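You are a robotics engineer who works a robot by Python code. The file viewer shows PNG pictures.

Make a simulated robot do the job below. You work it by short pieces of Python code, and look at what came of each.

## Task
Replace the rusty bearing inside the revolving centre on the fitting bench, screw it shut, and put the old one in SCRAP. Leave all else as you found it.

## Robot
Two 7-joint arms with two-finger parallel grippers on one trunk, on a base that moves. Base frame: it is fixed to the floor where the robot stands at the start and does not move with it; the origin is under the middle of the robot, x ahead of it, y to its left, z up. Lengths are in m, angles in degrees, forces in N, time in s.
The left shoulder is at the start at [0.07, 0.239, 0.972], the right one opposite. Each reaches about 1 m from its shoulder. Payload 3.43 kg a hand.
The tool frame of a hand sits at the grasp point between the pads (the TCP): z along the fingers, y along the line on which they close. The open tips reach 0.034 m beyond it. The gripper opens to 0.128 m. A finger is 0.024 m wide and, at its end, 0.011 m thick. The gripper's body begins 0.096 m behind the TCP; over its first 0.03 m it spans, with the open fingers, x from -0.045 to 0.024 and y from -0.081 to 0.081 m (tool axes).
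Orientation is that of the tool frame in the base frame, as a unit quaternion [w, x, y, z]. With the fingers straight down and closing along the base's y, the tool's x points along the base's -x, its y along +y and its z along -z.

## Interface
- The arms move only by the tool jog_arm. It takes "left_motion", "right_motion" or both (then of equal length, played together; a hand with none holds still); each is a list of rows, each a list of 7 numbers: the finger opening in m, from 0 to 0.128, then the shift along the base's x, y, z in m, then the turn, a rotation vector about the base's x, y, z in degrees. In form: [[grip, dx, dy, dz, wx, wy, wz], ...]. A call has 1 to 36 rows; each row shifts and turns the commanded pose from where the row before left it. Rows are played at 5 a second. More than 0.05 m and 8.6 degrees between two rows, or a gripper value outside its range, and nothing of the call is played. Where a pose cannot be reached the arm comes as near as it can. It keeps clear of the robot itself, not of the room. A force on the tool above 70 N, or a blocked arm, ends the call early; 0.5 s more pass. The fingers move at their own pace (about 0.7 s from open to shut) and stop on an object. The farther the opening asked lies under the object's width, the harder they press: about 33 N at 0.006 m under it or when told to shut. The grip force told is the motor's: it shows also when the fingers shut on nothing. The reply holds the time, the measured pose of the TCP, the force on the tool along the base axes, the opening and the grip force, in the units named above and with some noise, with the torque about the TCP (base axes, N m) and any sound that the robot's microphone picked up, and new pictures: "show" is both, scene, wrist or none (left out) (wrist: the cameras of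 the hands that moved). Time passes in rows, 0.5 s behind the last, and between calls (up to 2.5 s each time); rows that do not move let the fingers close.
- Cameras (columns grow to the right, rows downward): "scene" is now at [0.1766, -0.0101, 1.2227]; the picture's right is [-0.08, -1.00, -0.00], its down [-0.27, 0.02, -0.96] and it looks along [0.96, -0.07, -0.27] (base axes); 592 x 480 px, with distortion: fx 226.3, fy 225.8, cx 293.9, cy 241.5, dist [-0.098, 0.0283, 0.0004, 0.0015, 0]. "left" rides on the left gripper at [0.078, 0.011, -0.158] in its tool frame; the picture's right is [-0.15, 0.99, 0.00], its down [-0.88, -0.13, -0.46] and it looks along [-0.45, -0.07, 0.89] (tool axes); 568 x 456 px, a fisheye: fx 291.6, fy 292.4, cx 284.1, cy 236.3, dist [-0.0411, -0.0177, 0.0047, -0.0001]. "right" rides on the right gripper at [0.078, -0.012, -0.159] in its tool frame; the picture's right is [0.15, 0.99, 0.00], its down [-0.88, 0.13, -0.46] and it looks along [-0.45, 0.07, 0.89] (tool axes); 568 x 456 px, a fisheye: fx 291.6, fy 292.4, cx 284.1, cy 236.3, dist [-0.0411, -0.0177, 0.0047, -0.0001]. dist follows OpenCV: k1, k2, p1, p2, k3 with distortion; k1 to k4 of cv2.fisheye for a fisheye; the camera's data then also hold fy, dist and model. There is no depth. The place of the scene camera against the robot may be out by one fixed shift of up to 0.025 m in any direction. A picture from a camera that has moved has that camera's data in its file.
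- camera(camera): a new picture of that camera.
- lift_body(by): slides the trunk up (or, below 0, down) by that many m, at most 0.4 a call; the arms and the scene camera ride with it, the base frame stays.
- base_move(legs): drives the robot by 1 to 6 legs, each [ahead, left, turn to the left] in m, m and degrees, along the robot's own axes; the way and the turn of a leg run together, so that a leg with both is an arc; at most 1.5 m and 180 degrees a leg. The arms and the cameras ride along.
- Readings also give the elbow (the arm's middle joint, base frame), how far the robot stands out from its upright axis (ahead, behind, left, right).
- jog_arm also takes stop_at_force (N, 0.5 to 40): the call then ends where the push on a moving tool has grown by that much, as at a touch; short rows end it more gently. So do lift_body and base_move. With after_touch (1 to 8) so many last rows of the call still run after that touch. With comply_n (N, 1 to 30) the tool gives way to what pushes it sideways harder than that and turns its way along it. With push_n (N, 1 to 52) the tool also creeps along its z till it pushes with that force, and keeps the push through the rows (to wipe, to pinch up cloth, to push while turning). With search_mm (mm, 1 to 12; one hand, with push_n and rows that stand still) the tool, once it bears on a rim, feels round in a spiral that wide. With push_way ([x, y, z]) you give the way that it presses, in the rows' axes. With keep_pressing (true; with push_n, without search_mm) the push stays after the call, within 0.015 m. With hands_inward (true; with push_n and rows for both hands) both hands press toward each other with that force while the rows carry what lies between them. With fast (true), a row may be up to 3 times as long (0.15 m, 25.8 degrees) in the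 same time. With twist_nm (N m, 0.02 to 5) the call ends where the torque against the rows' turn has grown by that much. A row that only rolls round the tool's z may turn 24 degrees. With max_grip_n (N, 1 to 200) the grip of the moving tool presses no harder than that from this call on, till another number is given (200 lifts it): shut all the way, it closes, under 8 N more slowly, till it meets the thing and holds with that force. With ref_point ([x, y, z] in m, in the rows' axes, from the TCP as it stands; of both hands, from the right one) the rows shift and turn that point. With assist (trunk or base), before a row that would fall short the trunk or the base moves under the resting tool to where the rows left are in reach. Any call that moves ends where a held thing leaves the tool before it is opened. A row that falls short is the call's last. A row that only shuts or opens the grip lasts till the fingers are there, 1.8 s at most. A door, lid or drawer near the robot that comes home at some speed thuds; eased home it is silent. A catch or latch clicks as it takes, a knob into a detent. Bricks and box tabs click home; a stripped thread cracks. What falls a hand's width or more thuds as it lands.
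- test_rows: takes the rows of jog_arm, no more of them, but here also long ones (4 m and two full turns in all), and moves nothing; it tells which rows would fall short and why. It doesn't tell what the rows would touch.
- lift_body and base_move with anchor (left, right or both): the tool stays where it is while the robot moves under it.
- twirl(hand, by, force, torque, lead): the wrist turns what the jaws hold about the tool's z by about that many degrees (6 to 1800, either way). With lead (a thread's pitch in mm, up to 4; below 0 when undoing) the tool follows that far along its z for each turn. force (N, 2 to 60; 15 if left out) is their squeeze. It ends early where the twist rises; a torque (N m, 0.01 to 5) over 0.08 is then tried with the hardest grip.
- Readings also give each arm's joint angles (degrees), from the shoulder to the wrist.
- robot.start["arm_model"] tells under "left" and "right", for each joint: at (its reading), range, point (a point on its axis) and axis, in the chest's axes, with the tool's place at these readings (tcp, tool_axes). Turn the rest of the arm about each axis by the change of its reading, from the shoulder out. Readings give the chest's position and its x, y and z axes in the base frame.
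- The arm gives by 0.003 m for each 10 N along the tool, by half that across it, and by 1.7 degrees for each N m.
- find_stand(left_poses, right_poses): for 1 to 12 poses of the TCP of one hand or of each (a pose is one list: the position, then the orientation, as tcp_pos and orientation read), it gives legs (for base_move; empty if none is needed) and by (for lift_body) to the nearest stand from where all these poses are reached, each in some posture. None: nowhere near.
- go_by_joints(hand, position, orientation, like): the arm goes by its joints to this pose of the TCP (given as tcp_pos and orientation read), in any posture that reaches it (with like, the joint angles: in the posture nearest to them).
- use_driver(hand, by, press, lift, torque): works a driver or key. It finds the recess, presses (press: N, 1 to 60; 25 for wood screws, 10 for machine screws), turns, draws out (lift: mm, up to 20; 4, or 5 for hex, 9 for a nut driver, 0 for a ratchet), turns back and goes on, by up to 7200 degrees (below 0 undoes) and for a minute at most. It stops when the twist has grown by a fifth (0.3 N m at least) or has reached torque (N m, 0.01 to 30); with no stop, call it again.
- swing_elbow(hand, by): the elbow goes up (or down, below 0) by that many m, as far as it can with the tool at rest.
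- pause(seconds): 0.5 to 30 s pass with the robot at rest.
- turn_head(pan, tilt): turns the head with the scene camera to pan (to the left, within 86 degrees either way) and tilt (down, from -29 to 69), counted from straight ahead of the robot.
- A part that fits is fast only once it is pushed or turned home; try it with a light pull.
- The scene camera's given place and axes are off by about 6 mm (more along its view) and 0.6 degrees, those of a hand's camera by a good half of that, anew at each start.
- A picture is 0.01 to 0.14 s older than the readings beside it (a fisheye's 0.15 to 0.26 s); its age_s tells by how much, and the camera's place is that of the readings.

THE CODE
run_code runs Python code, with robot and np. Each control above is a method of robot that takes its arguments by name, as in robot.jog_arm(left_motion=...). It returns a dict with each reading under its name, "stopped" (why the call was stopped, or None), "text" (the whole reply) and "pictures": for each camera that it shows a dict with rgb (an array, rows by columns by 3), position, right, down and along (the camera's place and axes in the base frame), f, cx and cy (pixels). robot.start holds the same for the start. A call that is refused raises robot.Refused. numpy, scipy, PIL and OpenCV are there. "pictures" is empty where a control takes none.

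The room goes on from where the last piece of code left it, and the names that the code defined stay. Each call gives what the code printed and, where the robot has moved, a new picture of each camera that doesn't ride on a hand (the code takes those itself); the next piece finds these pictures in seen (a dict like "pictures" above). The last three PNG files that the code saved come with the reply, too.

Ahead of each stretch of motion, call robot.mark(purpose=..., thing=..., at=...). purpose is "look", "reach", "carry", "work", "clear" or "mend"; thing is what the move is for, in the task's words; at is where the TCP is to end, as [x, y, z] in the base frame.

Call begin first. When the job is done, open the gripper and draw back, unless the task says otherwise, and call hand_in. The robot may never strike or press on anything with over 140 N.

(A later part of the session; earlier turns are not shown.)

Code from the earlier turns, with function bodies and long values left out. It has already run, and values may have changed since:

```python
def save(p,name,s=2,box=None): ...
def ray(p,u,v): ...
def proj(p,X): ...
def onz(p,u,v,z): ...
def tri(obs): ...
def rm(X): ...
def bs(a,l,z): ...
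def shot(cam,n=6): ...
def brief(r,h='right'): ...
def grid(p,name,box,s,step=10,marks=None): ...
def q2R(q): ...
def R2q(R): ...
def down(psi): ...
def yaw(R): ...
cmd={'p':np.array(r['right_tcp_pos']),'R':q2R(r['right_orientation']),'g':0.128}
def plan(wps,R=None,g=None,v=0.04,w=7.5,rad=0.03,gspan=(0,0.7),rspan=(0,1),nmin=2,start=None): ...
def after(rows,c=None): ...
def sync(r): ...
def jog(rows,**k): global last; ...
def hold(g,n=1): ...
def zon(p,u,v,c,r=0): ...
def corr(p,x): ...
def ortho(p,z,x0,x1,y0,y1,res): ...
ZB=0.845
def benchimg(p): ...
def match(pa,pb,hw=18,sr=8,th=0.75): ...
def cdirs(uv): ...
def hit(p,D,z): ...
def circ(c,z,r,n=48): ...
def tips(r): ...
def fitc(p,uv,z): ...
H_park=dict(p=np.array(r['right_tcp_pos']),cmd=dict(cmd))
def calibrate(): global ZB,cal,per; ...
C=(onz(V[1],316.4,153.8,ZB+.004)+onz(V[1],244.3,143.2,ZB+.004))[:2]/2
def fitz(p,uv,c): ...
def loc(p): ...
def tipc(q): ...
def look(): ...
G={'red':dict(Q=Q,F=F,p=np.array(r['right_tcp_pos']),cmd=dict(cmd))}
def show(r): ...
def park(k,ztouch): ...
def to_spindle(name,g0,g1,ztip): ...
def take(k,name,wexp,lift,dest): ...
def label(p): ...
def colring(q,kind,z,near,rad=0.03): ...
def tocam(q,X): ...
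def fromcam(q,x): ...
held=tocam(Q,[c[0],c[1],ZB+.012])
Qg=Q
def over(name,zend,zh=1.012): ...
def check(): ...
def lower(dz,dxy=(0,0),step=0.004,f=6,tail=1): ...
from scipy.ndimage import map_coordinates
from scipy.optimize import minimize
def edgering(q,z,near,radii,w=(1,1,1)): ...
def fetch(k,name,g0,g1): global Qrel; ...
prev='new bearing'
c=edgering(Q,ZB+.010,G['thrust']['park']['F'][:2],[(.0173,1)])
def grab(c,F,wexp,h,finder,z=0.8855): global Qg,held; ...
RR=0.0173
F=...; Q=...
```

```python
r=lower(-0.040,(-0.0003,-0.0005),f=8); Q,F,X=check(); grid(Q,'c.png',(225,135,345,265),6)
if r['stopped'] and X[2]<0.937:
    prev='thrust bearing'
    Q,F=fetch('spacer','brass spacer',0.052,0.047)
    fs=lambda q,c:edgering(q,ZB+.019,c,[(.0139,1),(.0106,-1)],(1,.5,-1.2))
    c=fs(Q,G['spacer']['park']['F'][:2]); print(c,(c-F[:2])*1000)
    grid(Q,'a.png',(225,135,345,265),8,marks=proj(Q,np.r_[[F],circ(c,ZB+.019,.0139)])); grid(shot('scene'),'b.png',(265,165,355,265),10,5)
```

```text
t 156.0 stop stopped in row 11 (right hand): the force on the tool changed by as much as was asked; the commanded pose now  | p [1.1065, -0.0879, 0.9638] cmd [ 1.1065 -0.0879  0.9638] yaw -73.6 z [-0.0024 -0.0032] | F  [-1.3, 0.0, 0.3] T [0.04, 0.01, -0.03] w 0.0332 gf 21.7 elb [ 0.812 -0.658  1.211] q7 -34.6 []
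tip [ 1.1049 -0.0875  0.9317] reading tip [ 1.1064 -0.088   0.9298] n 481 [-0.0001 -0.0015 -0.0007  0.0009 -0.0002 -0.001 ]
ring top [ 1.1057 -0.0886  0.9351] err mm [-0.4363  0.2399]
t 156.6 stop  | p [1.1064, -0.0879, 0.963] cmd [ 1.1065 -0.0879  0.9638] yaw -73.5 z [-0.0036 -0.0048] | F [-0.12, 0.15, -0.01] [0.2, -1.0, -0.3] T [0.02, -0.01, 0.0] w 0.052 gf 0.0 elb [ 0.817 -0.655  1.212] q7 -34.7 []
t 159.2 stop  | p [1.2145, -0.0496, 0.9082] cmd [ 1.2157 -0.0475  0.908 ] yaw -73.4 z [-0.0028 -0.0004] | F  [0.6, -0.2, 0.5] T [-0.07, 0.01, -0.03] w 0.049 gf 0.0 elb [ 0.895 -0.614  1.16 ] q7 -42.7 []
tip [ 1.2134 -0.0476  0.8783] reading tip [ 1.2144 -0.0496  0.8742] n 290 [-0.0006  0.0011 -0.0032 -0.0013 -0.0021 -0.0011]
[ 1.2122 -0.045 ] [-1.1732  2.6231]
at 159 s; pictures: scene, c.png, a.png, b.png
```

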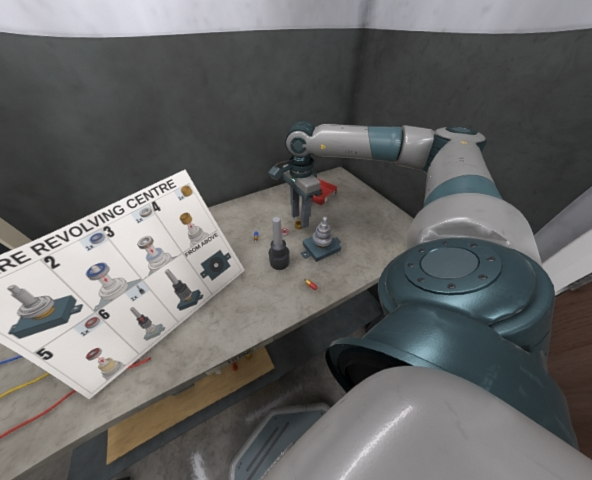

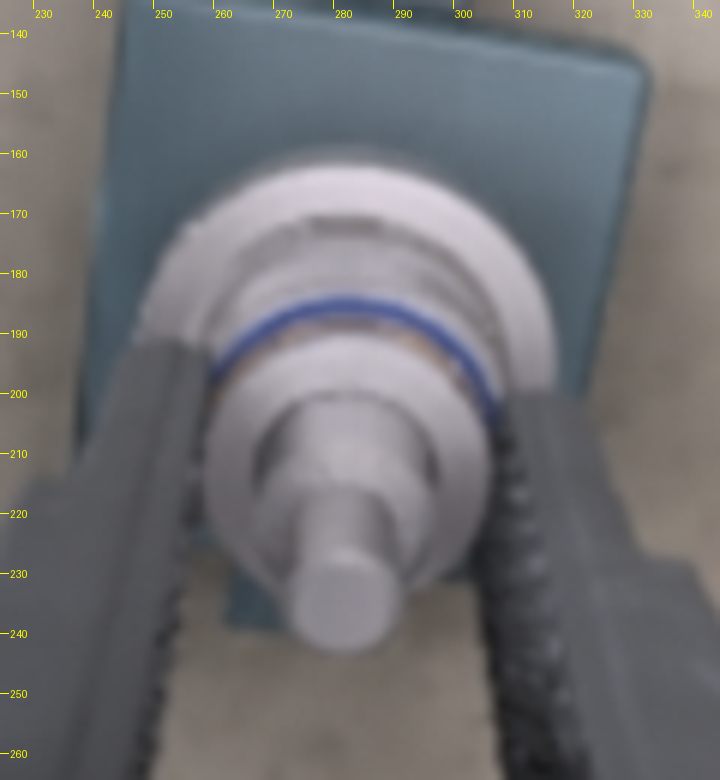

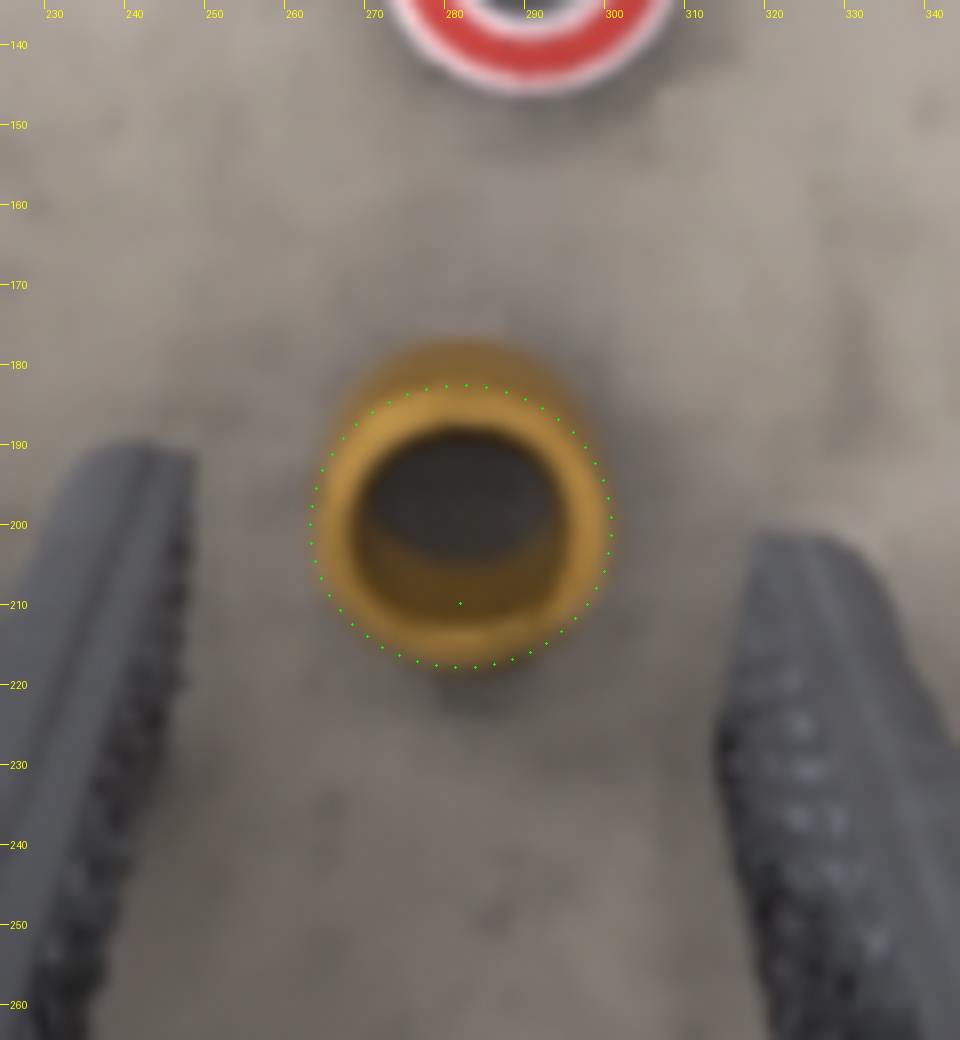

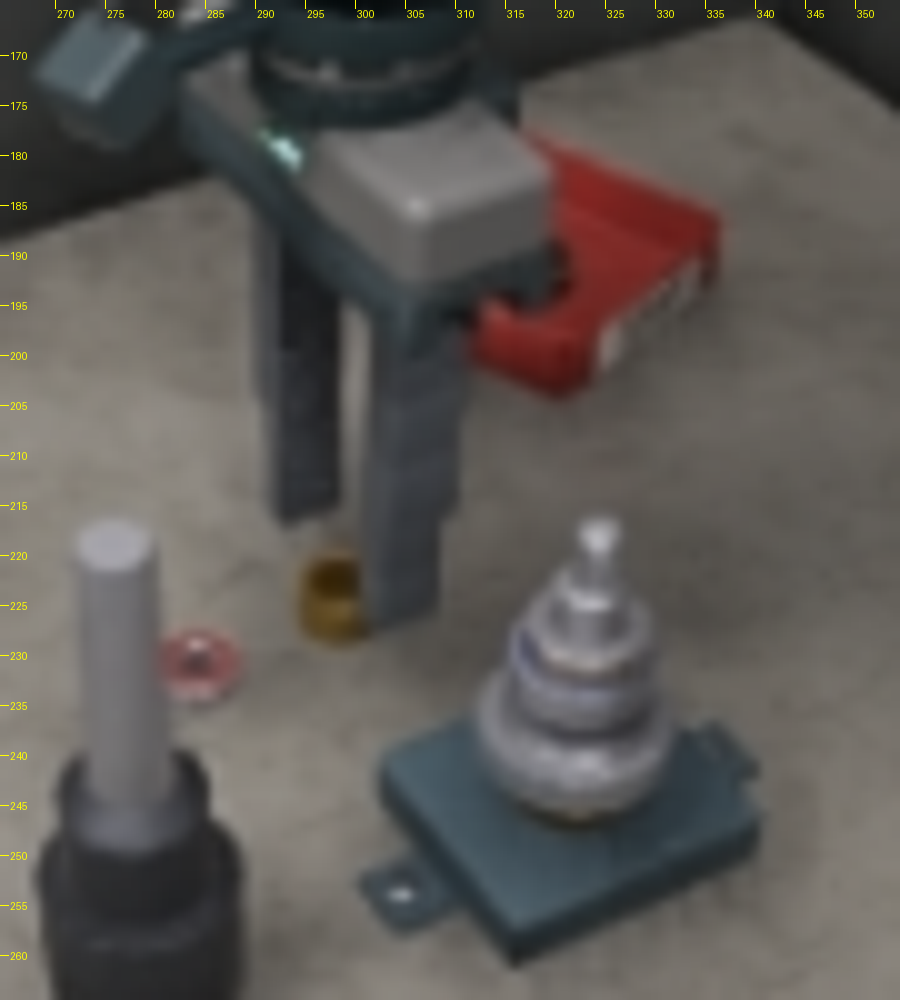

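```python
RR=0.0139
if grab(F[:2]+(c-F[:2])*0.7,F,0.028,0.019,fs,0.887):
    CC=np.array([1.1058,-0.0895])
    Q,F,X=over('brass spacer',0.974,1.012)
    e=C-X[:2]
    if np.linalg.norm(e)<0.004:
        r=lower(0.978-X[2],e*0.5); Q,F,X=check(); e=C-X[:2]
        if np.linalg.norm(e)<0.0015 and not r['stopped']:
            r=lower(-0.030,e*0.6,f=8); Q,F,X=check()
```

```text
t 160.5 stop  | p [1.2132, -0.0467, 0.8866] cmd [ 1.2149 -0.0457  0.887 ] yaw -73.6 z [-0.0056 -0.0008] | F  [0.1, 0.6, 0.2] T [0.0, 0.0, -0.03] w 0.0392 gf 0.1 elb [ 0.895 -0.613  1.158] q7 -42.5 []
t 161.5 stop  | p [1.2137, -0.0465, 0.887] cmd [ 1.2149 -0.0457  0.887 ] yaw -73.5 z [ 0.0004 -0.0028] | F [-0.03, -0.16, 0.35] [0.0, -1.3, 1.2] T [0.0, -0.01, -0.05] w 0.0263 gf 21.3 elb [ 0.898 -0.613  1.157] q7 -42.3 []
tip [ 1.2125 -0.0461  0.8555] reading tip [ 1.2137 -0.0466  0.853 ] n 274 [-0.001   0.0001 -0.0018  0.001   0.0002  0.0004]
in hand mm [-0.1096  1.2712]
t 164.1 stop  | p [1.1047, -0.0892, 1.0115] cmd [ 1.1058 -0.0895  1.012 ] yaw -73.5 z [ 0.0004 -0.0028] | F  [-0.1, -0.1, -0.1] T [-0.02, 0.0, -0.01] w 0.0263 gf 21.4 elb [ 0.814 -0.656  1.217] q7 -34.7 []
tip [ 1.1049 -0.089   0.9789] reading tip [ 1.1047 -0.0893  0.9775] n 602 [-0.     -0.0004  0.0002  0.0019  0.0008  0.0002]
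ring top [ 1.1048 -0.0877  0.9906] err mm [ 0.4588 -0.653 ]
t 165.3 stop  | p [1.1053, -0.0906, 0.9998] cmd [ 1.106  -0.0898  0.9994] yaw -73.5 z [ 0.0004 -0.0028] | F  [-0.3, -0.7, 0.4] T [0.01, -0.03, 0.0] w 0.0263 gf 22.3 elb [ 0.811 -0.659  1.216] q7 -34.9 []
tip [ 1.1047 -0.0898  0.969 ] reading tip [ 1.1053 -0.0907  0.9658] n 580 [ 0.      0.0012 -0.0029  0.0005  0.0006  0.0013]
ring top [ 1.1045 -0.0885  0.9807] err mm [0.716  0.1896]
t 167.7 stop stopped in row 9 (right hand): the force on the tool changed by as much as was asked; the commanded pose now l | p [1.1068, -0.0902, 0.9753] cmd [ 1.1068 -0.0902  0.9753] yaw -73.5 z [ 0.0004 -0.0028] | F  [0.3, -0.5, 1.5] T [0.0, -0.03, 0.0] w 0.0263 gf 21.6 elb [ 0.811 -0.659  1.216] q7 -34.9 []
tip [ 1.1054 -0.0891  0.9425] reading tip [ 1.1068 -0.0903  0.9413] n 564 [-0.0003  0.0001 -0.0005  0.0014 -0.0007 -0.0001]
ring top [ 1.1053 -0.0879  0.9542] err mm [-0.0098 -0.4756]
at 168 s; pictures: scene, c.png, a.png
```

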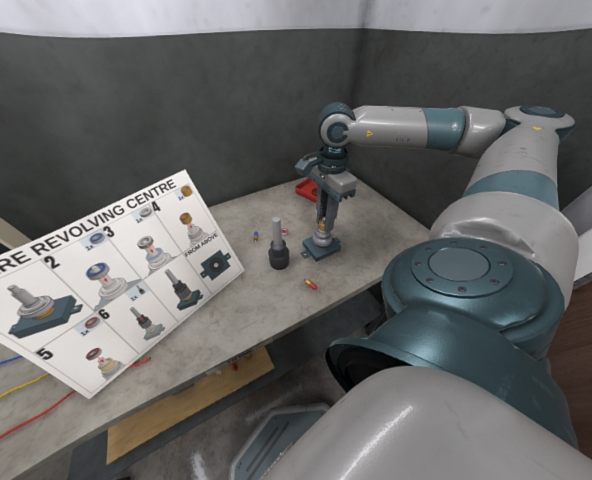

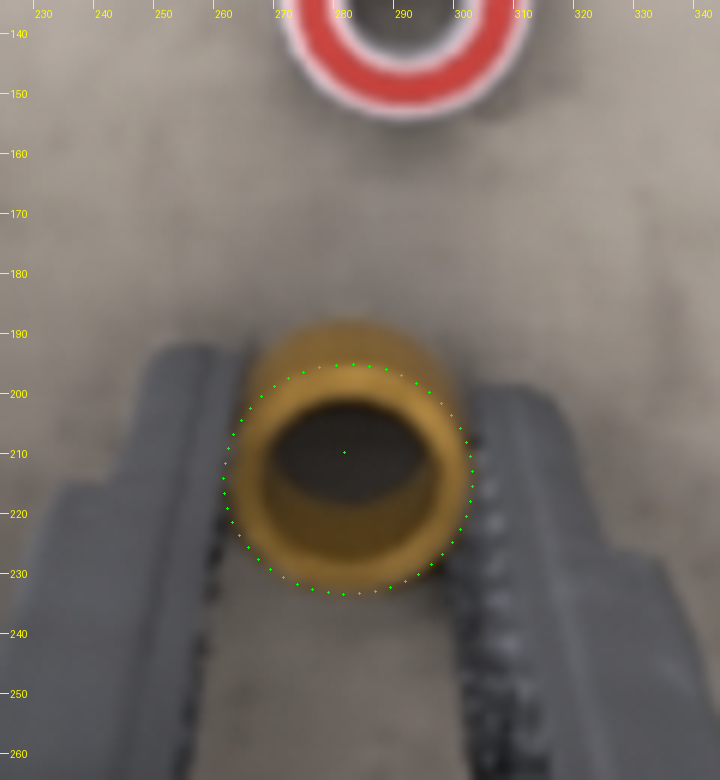

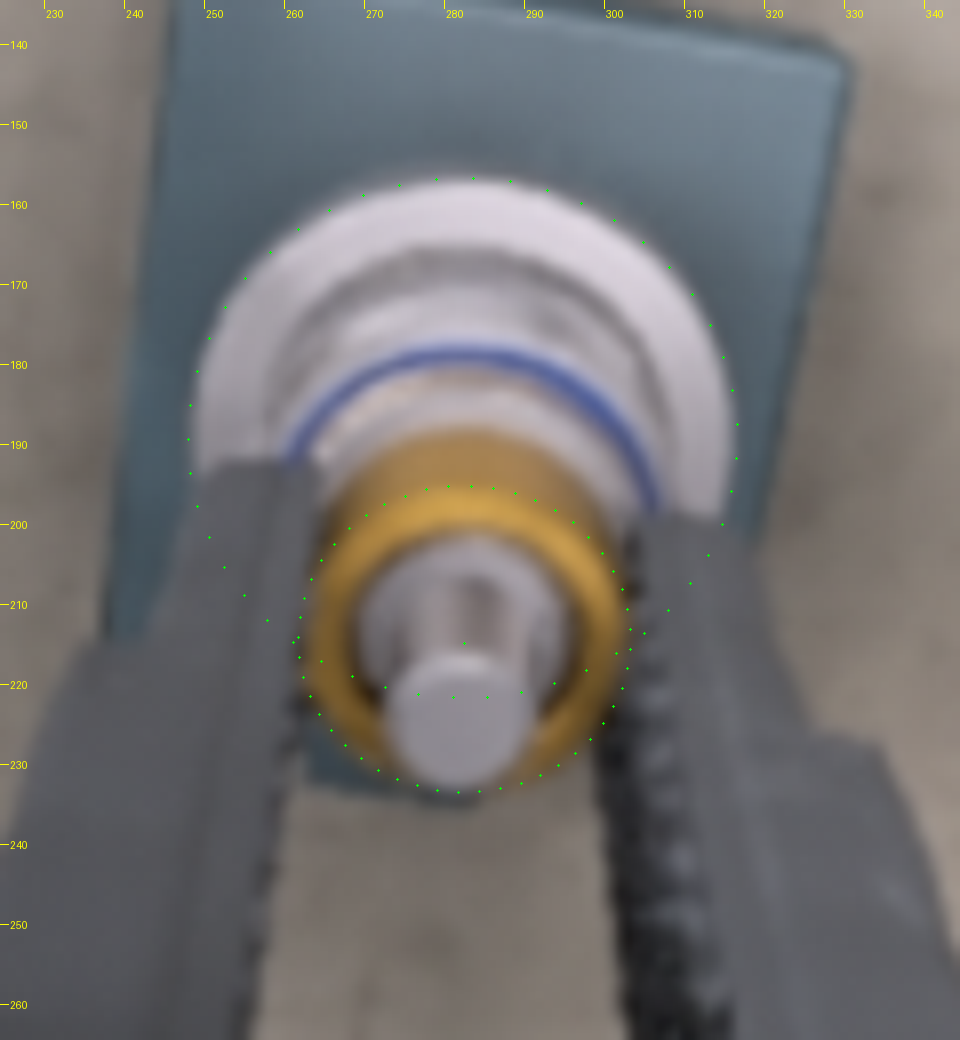

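```python
prev='brass spacer'
Q,F=fetch('red','red bearing',0.045,0.048)
fr=lambda q,c:colring(q,'red',ZB+.008,c,0.022)[0][:2]
c=fr(Q,G['red']['park']['F'][:2]); print(c,(c-F[:2])*1000,colring(Q,'red',ZB+.008,c,0.022))
RR=0.0122
if np.linalg.norm(c-F[:2])<0.005 and grab(F[:2]+(c-F[:2])*0.8,F,0.028,0.008,fr,0.8848):
    CC=np.array([1.1061,-0.0895])-(fromcam(Qg,held)-tipc(Qg))[:2]
    Q,F,X=over('red bearing',0.991,1.010)
```

```text
t 168.2 stop  | p [1.1071, -0.0902, 0.9749] cmd [ 1.1068 -0.0902  0.9753] yaw -73.5 z [-0.0008 -0.0044] | F [0.29, 0.03, 0.24] [0.1, 0.3, 0.1] T [0.03, -0.03, 0.02] w 0.0456 gf 0.0 elb [ 0.811 -0.659  1.216] q7 -35.0 []
t 170.9 stop  | p [1.1963, 0.0042, 0.9066] cmd [1.197  0.0041 0.908 ] yaw -73.5 z [ 0.0008 -0.0056] | F  [0.2, -0.7, -0.3] T [0.02, 0.01, 0.05] w 0.0484 gf 0.0 elb [ 0.925 -0.592  1.142] q7 -34.7 []
tip [1.1952 0.0056 0.8769] reading tip [1.1963 0.004  0.8726] n 291 [-0.0009  0.001  -0.0032  0.0035 -0.0028 -0.0005]
[1.1962 0.0054] [ 1.0094 -0.1504] (array([1.1962, 0.0054, 0.0119]), 9e-05)
t 172.2 stop  | p [1.1975, 0.0045, 0.8839] cmd [1.1978 0.004  0.8848] yaw -73.5 z [-0.0024 -0.0032] | F  [0.1, 0.3, 0.6] T [0.0, -0.03, -0.03] w 0.0395 gf 0.1 elb [ 0.925 -0.593  1.136] q7 -34.9 []
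t 173.2 stop  | p [1.1961, 0.0027, 0.8837] cmd [1.1978 0.004  0.8848] yaw -73.5 z [ 0.0032 -0.0024] | F [0.28, 0.32, 0.96] [0.4, 0.4, 1.3] T [0.04, 0.06, 0.01] w 0.0262 gf 21.9 elb [ 0.928 -0.596  1.136] q7 -34.8 []
tip [1.1952 0.0041 0.8526] reading tip [1.1962 0.0026 0.8497] n 257 [-0.0018  0.0014 -0.002   0.0016 -0.0011  0.0012]
in hand mm [0.2725 0.5339]
t 175.8 stop  | p [1.1046, -0.0898, 1.0091] cmd [ 1.1058 -0.09    1.01  ] yaw -73.6 z [-0.0028 -0.0004] | F  [0.0, 0.9, -0.1] T [0.05, -0.02, -0.03] w 0.0262 gf 21.4 elb [ 0.813 -0.657  1.22 ] q7 -34.9 []
tip [ 1.103  -0.0891  0.9789] reading tip [ 1.1045 -0.0898  0.9751] n 649 [-0.0016 -0.0002 -0.0034  0.0004  0.001   0.0001]
ring top [ 1.1033 -0.0886  0.9824] err mm [1.9648 0.272 ]
at 176 s; pictures: scene, c.png, a.png
```

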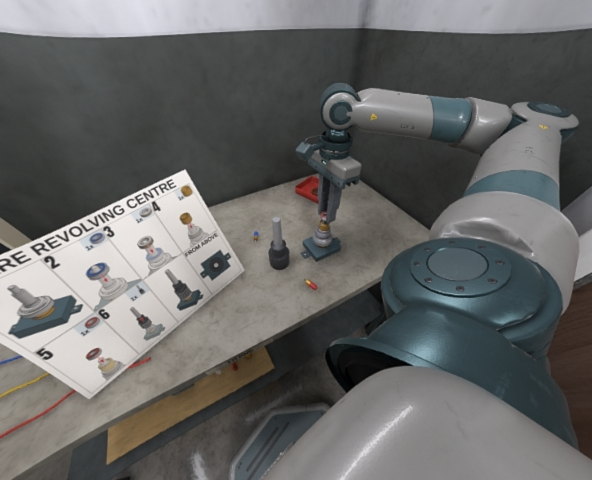

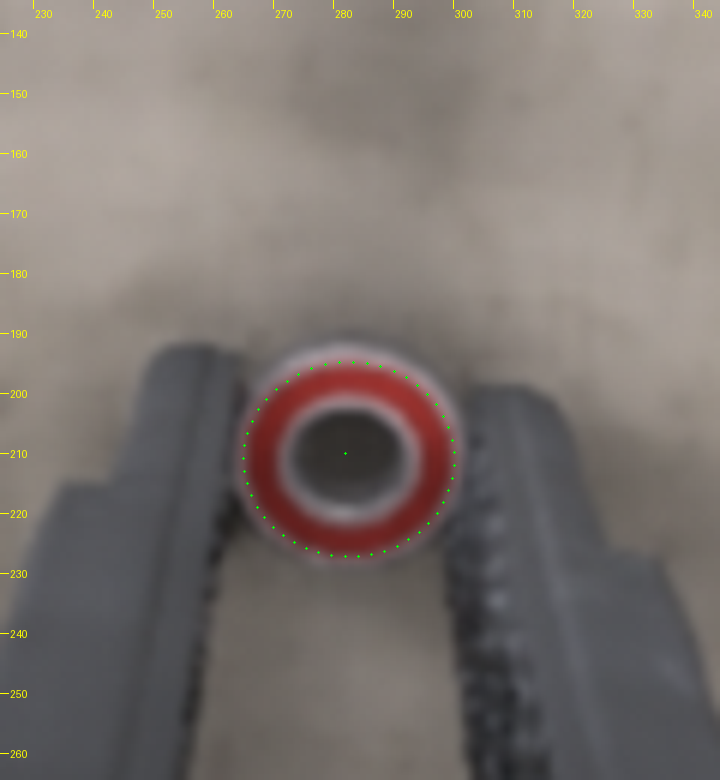

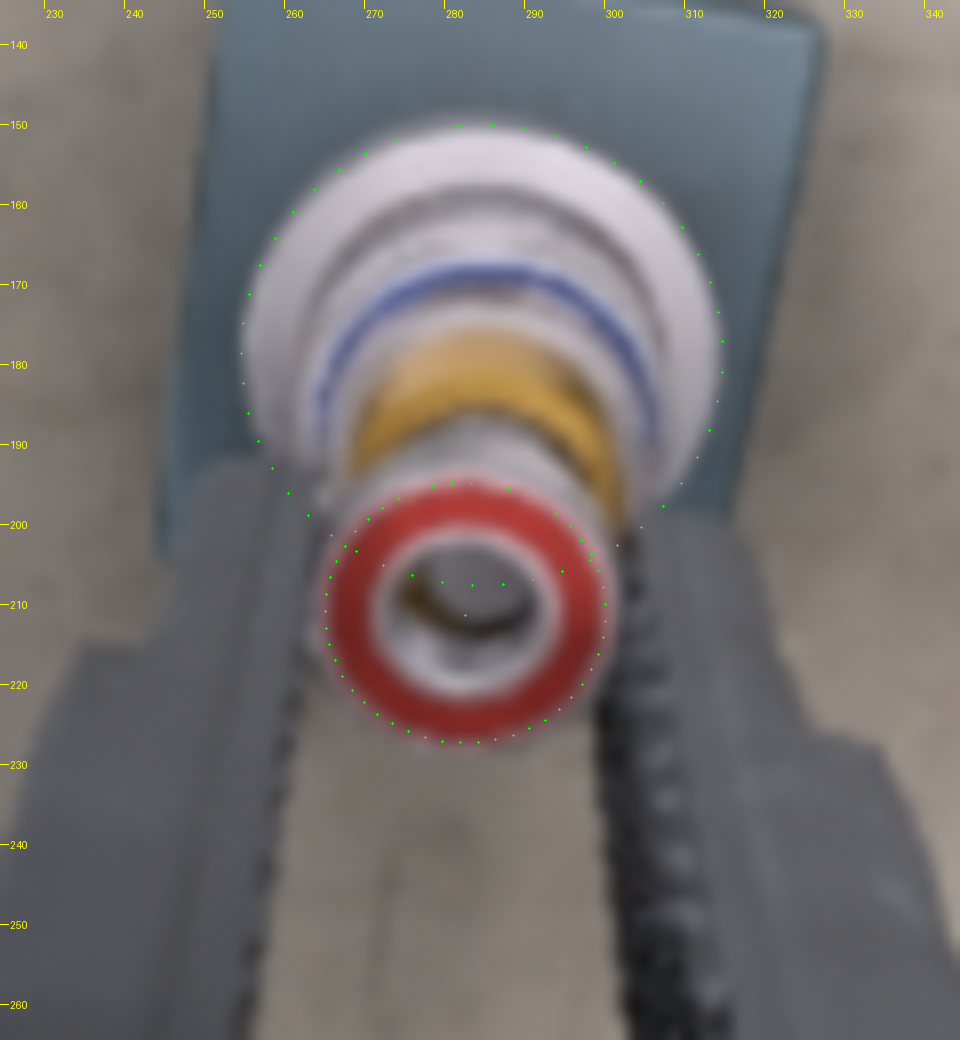

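```python
r=lower(-0.003,(0.0014,0.0002)); Q,F,X=check(); e=C-X[:2]
if np.linalg.norm(e)<0.0011 and not r['stopped']:
    r=lower(-0.024,e*0.5,step=0.003,f=7); Q,F,X=check()
```

```text
t 176.6 stop  | p [1.1059, -0.0905, 1.0057] cmd [ 1.1072 -0.0898  1.007 ] yaw -73.6 z [0. 0.] | F  [0.2, 0.3, 0.0] T [-0.01, 0.02, 0.0] w 0.0262 gf 22.2 elb [ 0.813 -0.657  1.22 ] q7 -35.0 []
tip [ 1.1043 -0.0889  0.9744] reading tip [ 1.1059 -0.0905  0.9717] n 653 [-0.0014 -0.0008 -0.0019 -0.0001 -0.0013  0.0002]
ring top [ 1.1046 -0.0884  0.978 ] err mm [0.6147 0.0515]
t 178.8 stop stopped in row 8 (right hand): the force on the tool changed by as much as was asked; the commanded pose now l | p [1.1059, -0.09, 0.9913] cmd [ 1.1059 -0.09    0.9913] yaw -73.6 z [-0.0028 -0.0004] | F  [-1.6, -0.1, 0.8] T [-0.03, 0.02, 0.03] w 0.0262 gf 21.6 elb [ 0.813 -0.653  1.219] q7 -35.2 []
tip [ 1.1055 -0.0893  0.9573] reading tip [ 1.1058 -0.09    0.9573] n 632 [ 0.0002 -0.     -0.0018  0.0009 -0.0008 -0.0009]
ring top [ 1.1058 -0.0887  0.961 ] err mm [-0.5833  0.4041]
at 179 s; pictures: scene, a.png
```

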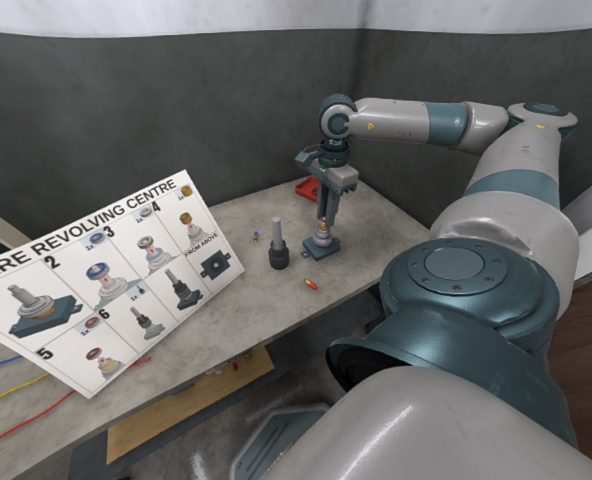

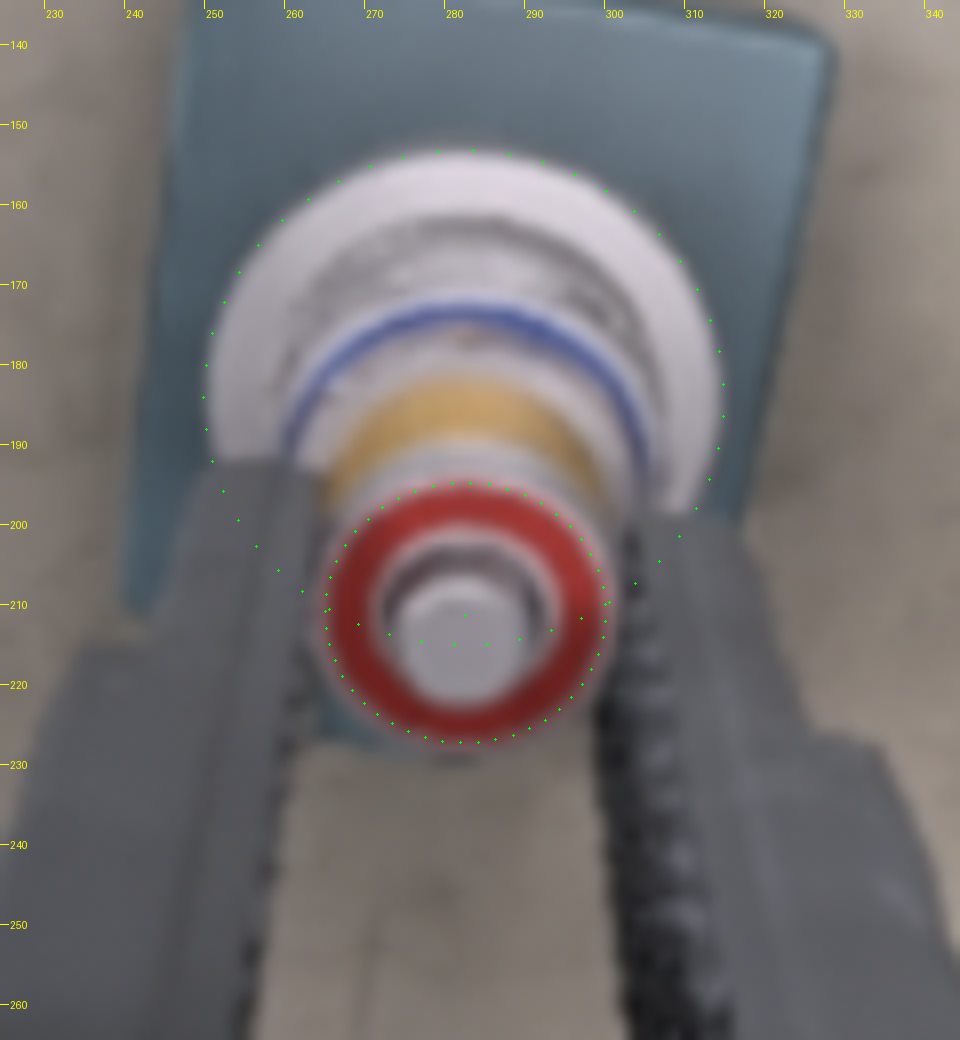

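```python
robot.mark(purpose='clear',thing='red bearing',at=[*cmd['p'][:2],1.08])
jog(hold(0.046,1),max_grip_n=200); Qst=loc(shot('right'))
tg=H_park['p'][:2]
robot.mark(purpose='reach',thing='housing of the revolving centre',at=[*tg,0.937])
r=jog(plan([[*cmd['p'][:2],1.09],[*tg,1.10],[*tg,0.945]],down(-73.5),g=0.066,gspan=(0.1,0.4),rad=0.035,v=0.035)+hold(0.066,1))
Q,F=look()
ch=edgering(Q,0.942-0.047,tg,[(.028,-1)]); print(ch,(ch-F[:2])*1000)
grid(Q,'a.png',(210,125,360,320),6,marks=proj(Q,np.r_[[F],circ(ch,.895,.028),circ(ch,.930,.021),circ(ch,1.017,.0092)])); grid(Qst,'c.png',(225,135,345,265),6); grid(shot('scene'),'b.png',(255,165,355,275),9,5)
```

```text
t 179.5 stop  | p [1.1055, -0.0895, 0.991] cmd [ 1.1059 -0.09    0.9913] yaw -73.3 z [ 0.0004 -0.0028] | F [-0.31, -0.29, 0.3] [0.4, -0.1, -0.3] T [0.0, -0.01, 0.01] w 0.0465 gf 0.1 elb [ 0.813 -0.656  1.22 ] q7 -34.9 []
t 182.7 stop  | p [1.0819, 0.0471, 0.9435] cmd [1.0805 0.0462 0.945 ] yaw -73.6 z [ 0.002 -0.004] | F  [-0.1, 0.2, -0.5] T [0.0, 0.03, -0.02] w 0.0667 gf 0.0 elb [ 0.944 -0.584  1.153] q7 -12.2 []
tip [1.081  0.0466 0.9105] reading tip [1.082  0.047  0.9095] n 365 [-0.0003  0.001  -0.0014  0.0018 -0.0014  0.0004]
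[1.0812 0.0455] [ 0.1986 -1.0592]
at 183 s; pictures: scene, a.png, c.png, b.png
```

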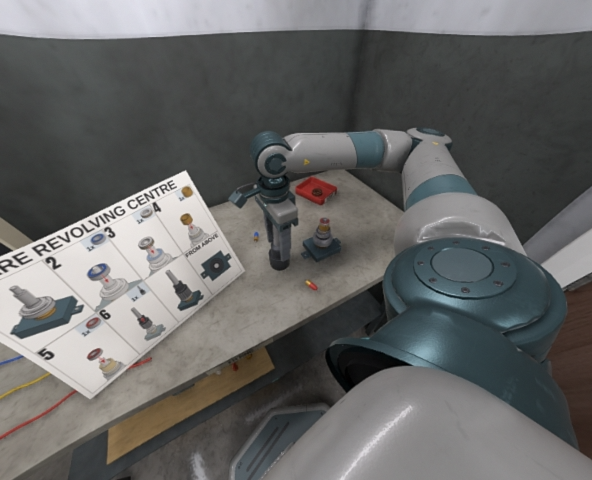

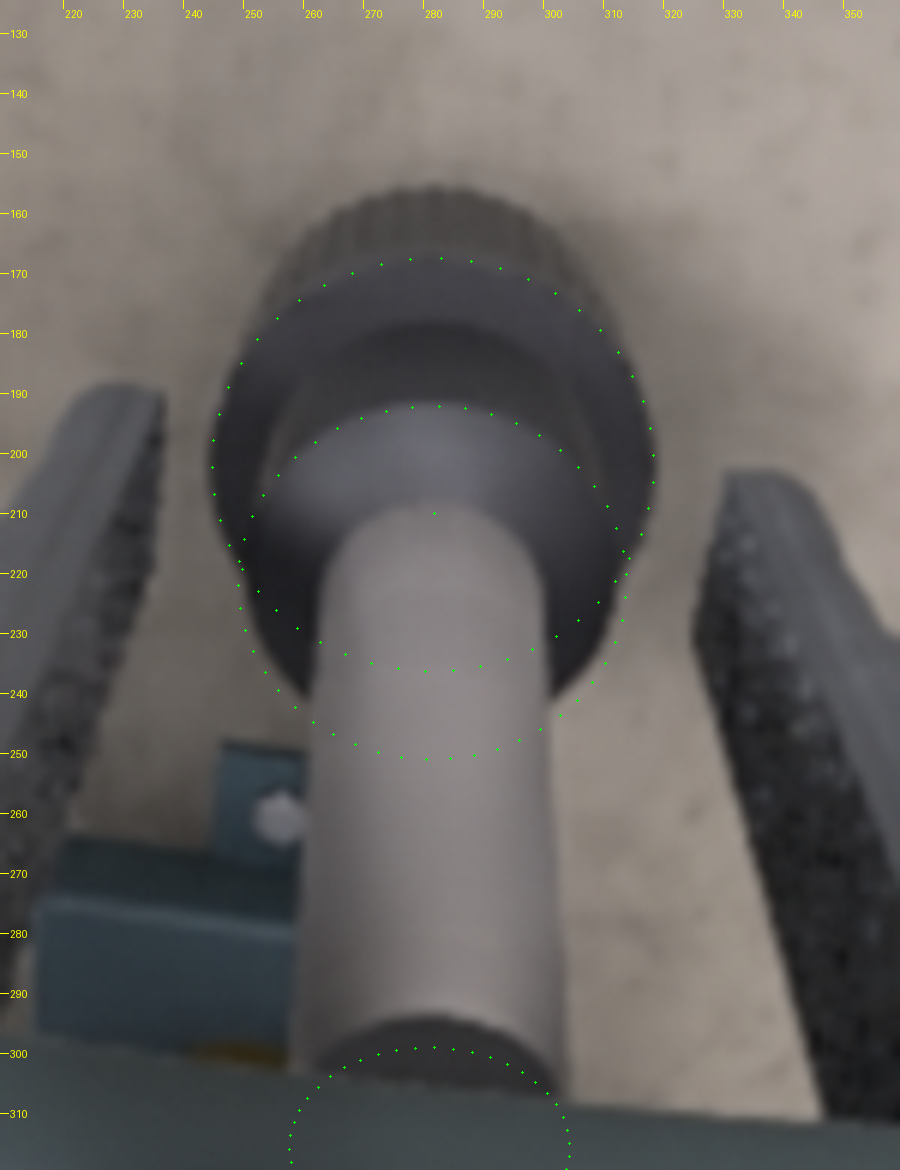

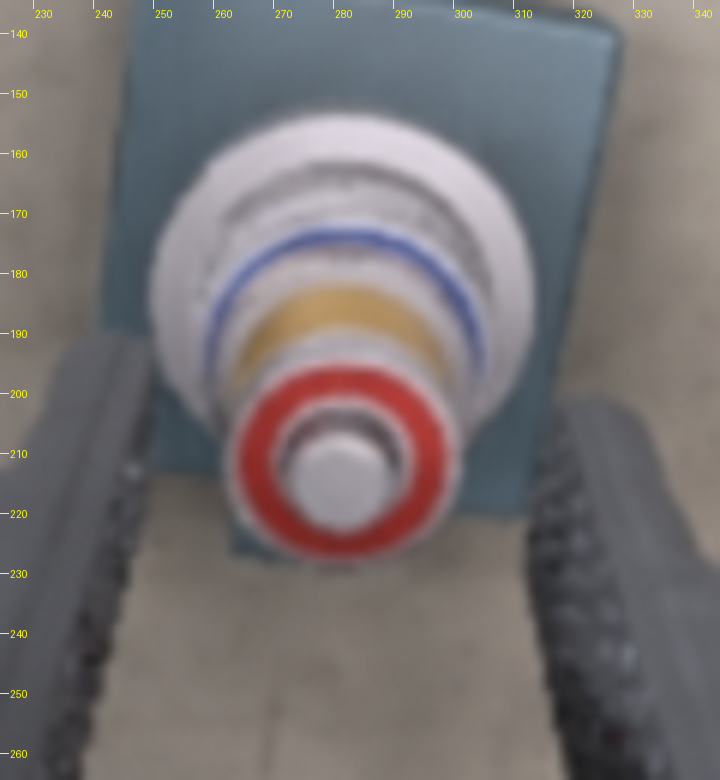

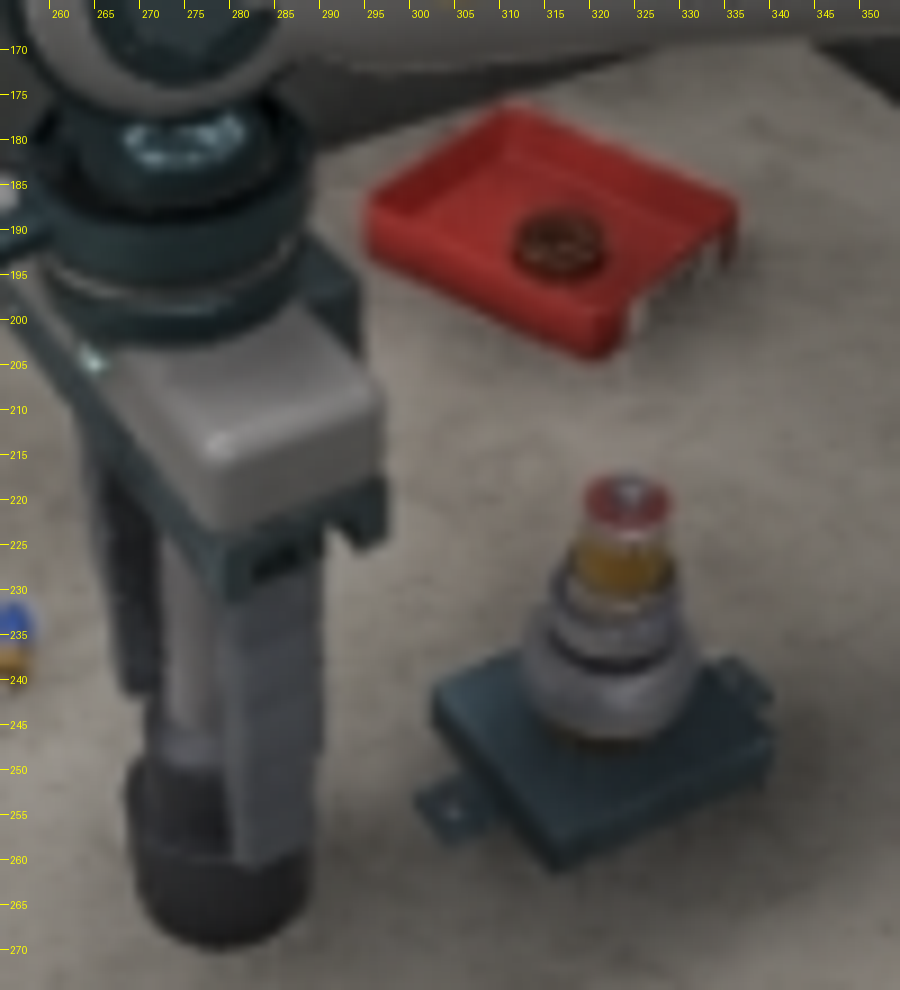

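```python
r=jog([[0.058,0.0001,-0.0004,-0.0035,0,0,0],[0.052,0.0001,-0.0004,-0.0035,0,0,0]]+hold(0.030,3))
Qg,F=look(); ch=edgering(Qg,0.894,ch,[(.028,-1)]); print(ch,(ch-F[:2])*1000)
held=tocam(Qg,[*ch,0.894]); RR=0.028
grid(Qg,'c.png',(210,125,360,320),5,marks=proj(Qg,np.r_[[F],circ(ch,.894,.028)]))
if 0.039<r['right_width']<0.043:
    CC=np.array([1.1060,-0.0895])
    robot.mark(purpose='carry',thing='housing of the revolving centre',at=[*CC,0.988])
    r=jog(plan([[*cmd['p'][:2],1.095],[*CC,1.10],[*CC,1.068]],down(-73.5),rad=0.045,v=0.028)+hold(0.03,1))
    Q,F,X=check()
    grid(Q,'a.png',(210,125,360,320),5,marks=proj(Q,np.r_[circ(X,X[2],.028),circ(C,.9007,.0289)])); grid(shot('scene'),'b.png',(285,160,365,270),8)
```

```text
t 184.4 stop  | p [1.0808, 0.0461, 0.9347] cmd [1.0807 0.0454 0.938 ] yaw -73.6 z [0.0036 0.0048] | F [-0.6, 0.26, -0.03] [-1.0, 0.2, 0.2] T [0.03, -0.11, 0.04] w 0.0416 gf 33.1 elb [ 0.942 -0.585  1.148] q7 -12.6 []
tip [1.0807 0.0458 0.9038] reading tip [1.0809 0.0463 0.9007] n 395 [-0.0001  0.0016  0.0004  0.0024  0.0016  0.0013]
[1.0815 0.0451] [ 0.7809 -0.6833]
t 187.8 stop  | p [1.1077, -0.0879, 1.0665] cmd [ 1.106  -0.0895  1.068 ] yaw -73.6 z [0.0008 0.0044] | F  [-0.4, 0.3, -7.6] T [-0.03, -0.02, 0.01] w 0.0416 gf 33.1 elb [ 0.826 -0.652  1.21 ] q7 -33.4 []
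tip [ 1.1064 -0.0877  1.033 ] reading tip [ 1.1077 -0.0878  1.0325] n 761 [ 0.0001  0.0003 -0.001   0.0004  0.0008  0.0006]
ring top [ 1.1071 -0.0883  1.0232] err mm [-1.8934 -0.004 ]
at 188 s; pictures: scene, c.png, a.png, b.png
```

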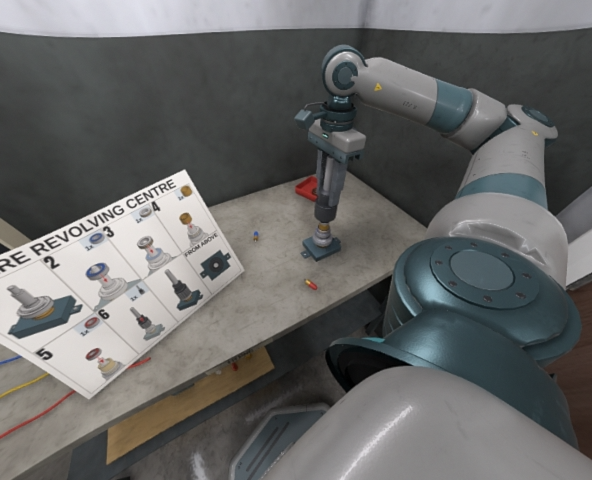

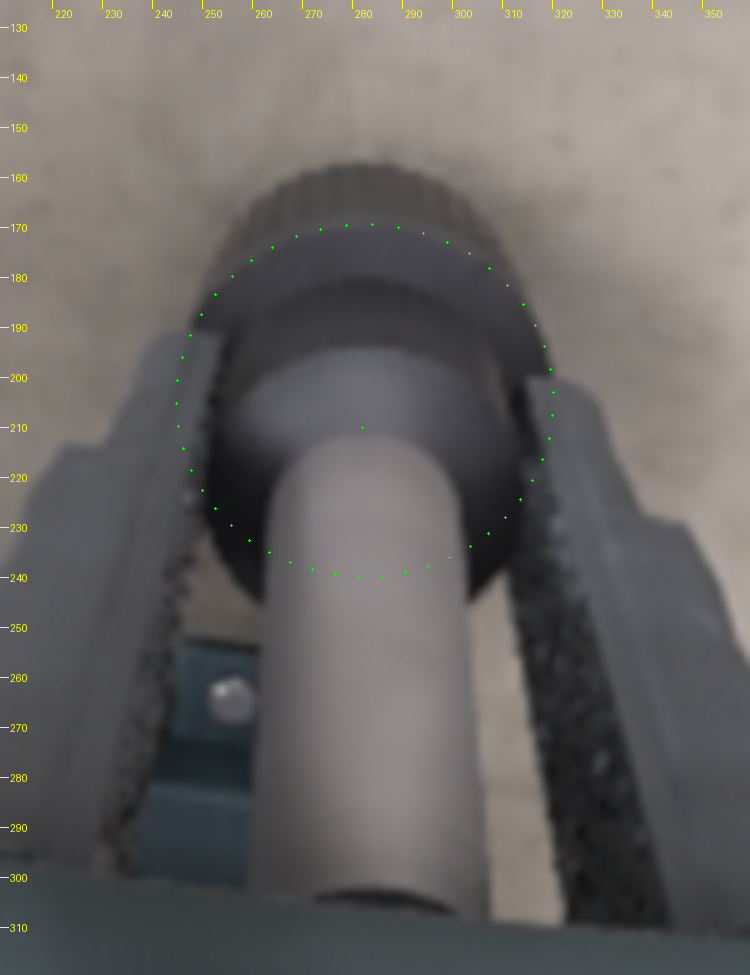

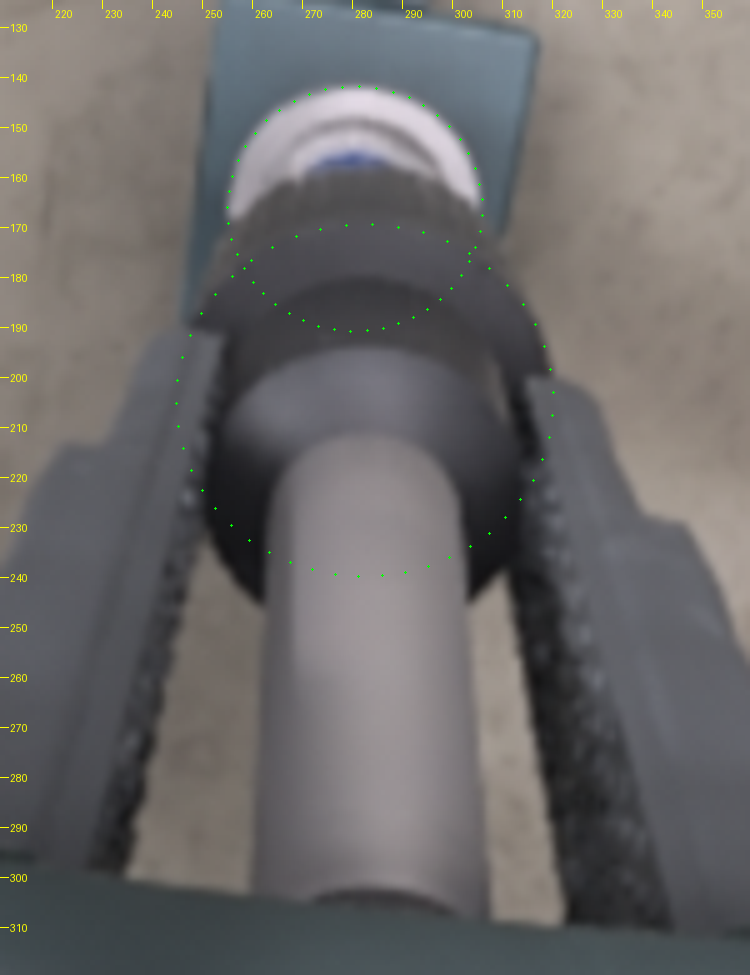

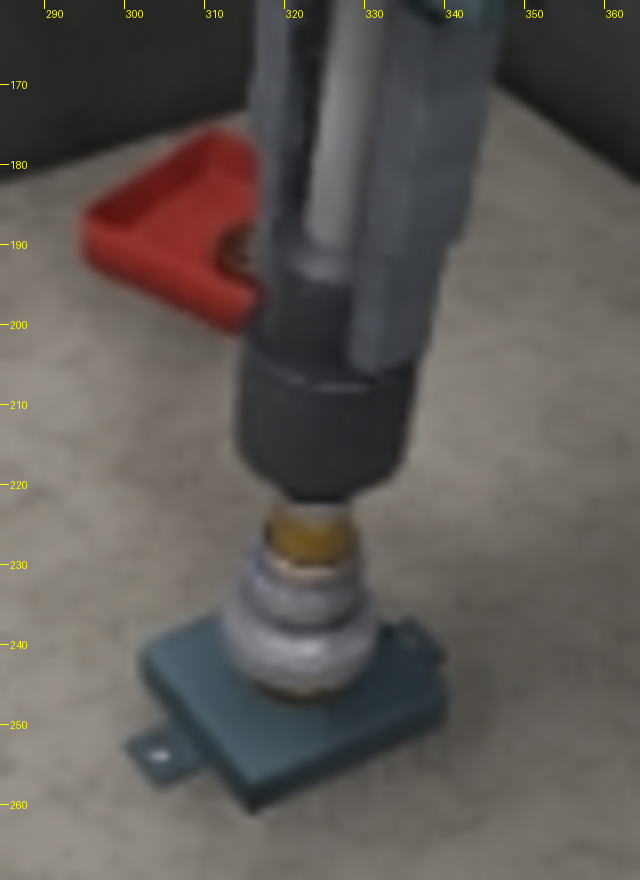

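```python
r=lower(-0.046,(-0.0012,0.0),step=0.005,f=6); Q,F,X=check(); e=C-X[:2]
if np.linalg.norm(e)<0.0016 and not r['stopped']:
    r=lower(0.940-X[2],e*0.6,step=0.003,f=9); Q,F,X=check()
grid(Q,'a.png',(210,125,360,320),5,marks=proj(Q,np.r_[circ(X,X[2],.028),circ(C,.9007,.0289)])); Sa=shot('scene'); grid(Sa,'b.png',(285,160,365,270),8)
```

```text
t 190.2 stop  | p [1.1068, -0.0895, 1.0206] cmd [ 1.1048 -0.0895  1.022 ] yaw -73.5 z [0.0008 0.0044] | F  [-0.5, -0.5, -7.9] T [0.0, 0.01, 0.0] w 0.0416 gf 33.0 elb [ 0.815 -0.656  1.213] q7 -34.5 []
tip [ 1.1055 -0.0878  0.9886] reading tip [ 1.1068 -0.0894  0.9866] n 746 [-0.0004  0.0012 -0.0016  0.0009  0.0006 -0.0001]
ring top [ 1.1063 -0.0884  0.9788] err mm [-0.9974  0.1042]
t 193.1 stop stopped in row 12 (right hand): the force on the tool changed by as much as was asked; the commanded pose now  | p [1.1059, -0.0897, 0.9929] cmd [ 1.1059 -0.0897  0.9929] yaw -73.5 z [0.0008 0.0044] | F  [2.1, 3.0, -8.3] T [-0.06, -0.04, 0.01] w 0.0416 gf 32.7 elb [ 0.811 -0.658  1.214] q7 -34.6 []
tip [ 1.1048 -0.0878  0.9601] reading tip [ 1.1059 -0.0896  0.9589] n 681 [ 0.0007  0.0002 -0.0013  0.0006  0.0001  0.0008]
ring top [ 1.1055 -0.0884  0.9503] err mm [-0.2715  0.0902]
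at 193 s; pictures: scene, a.png, b.png
```

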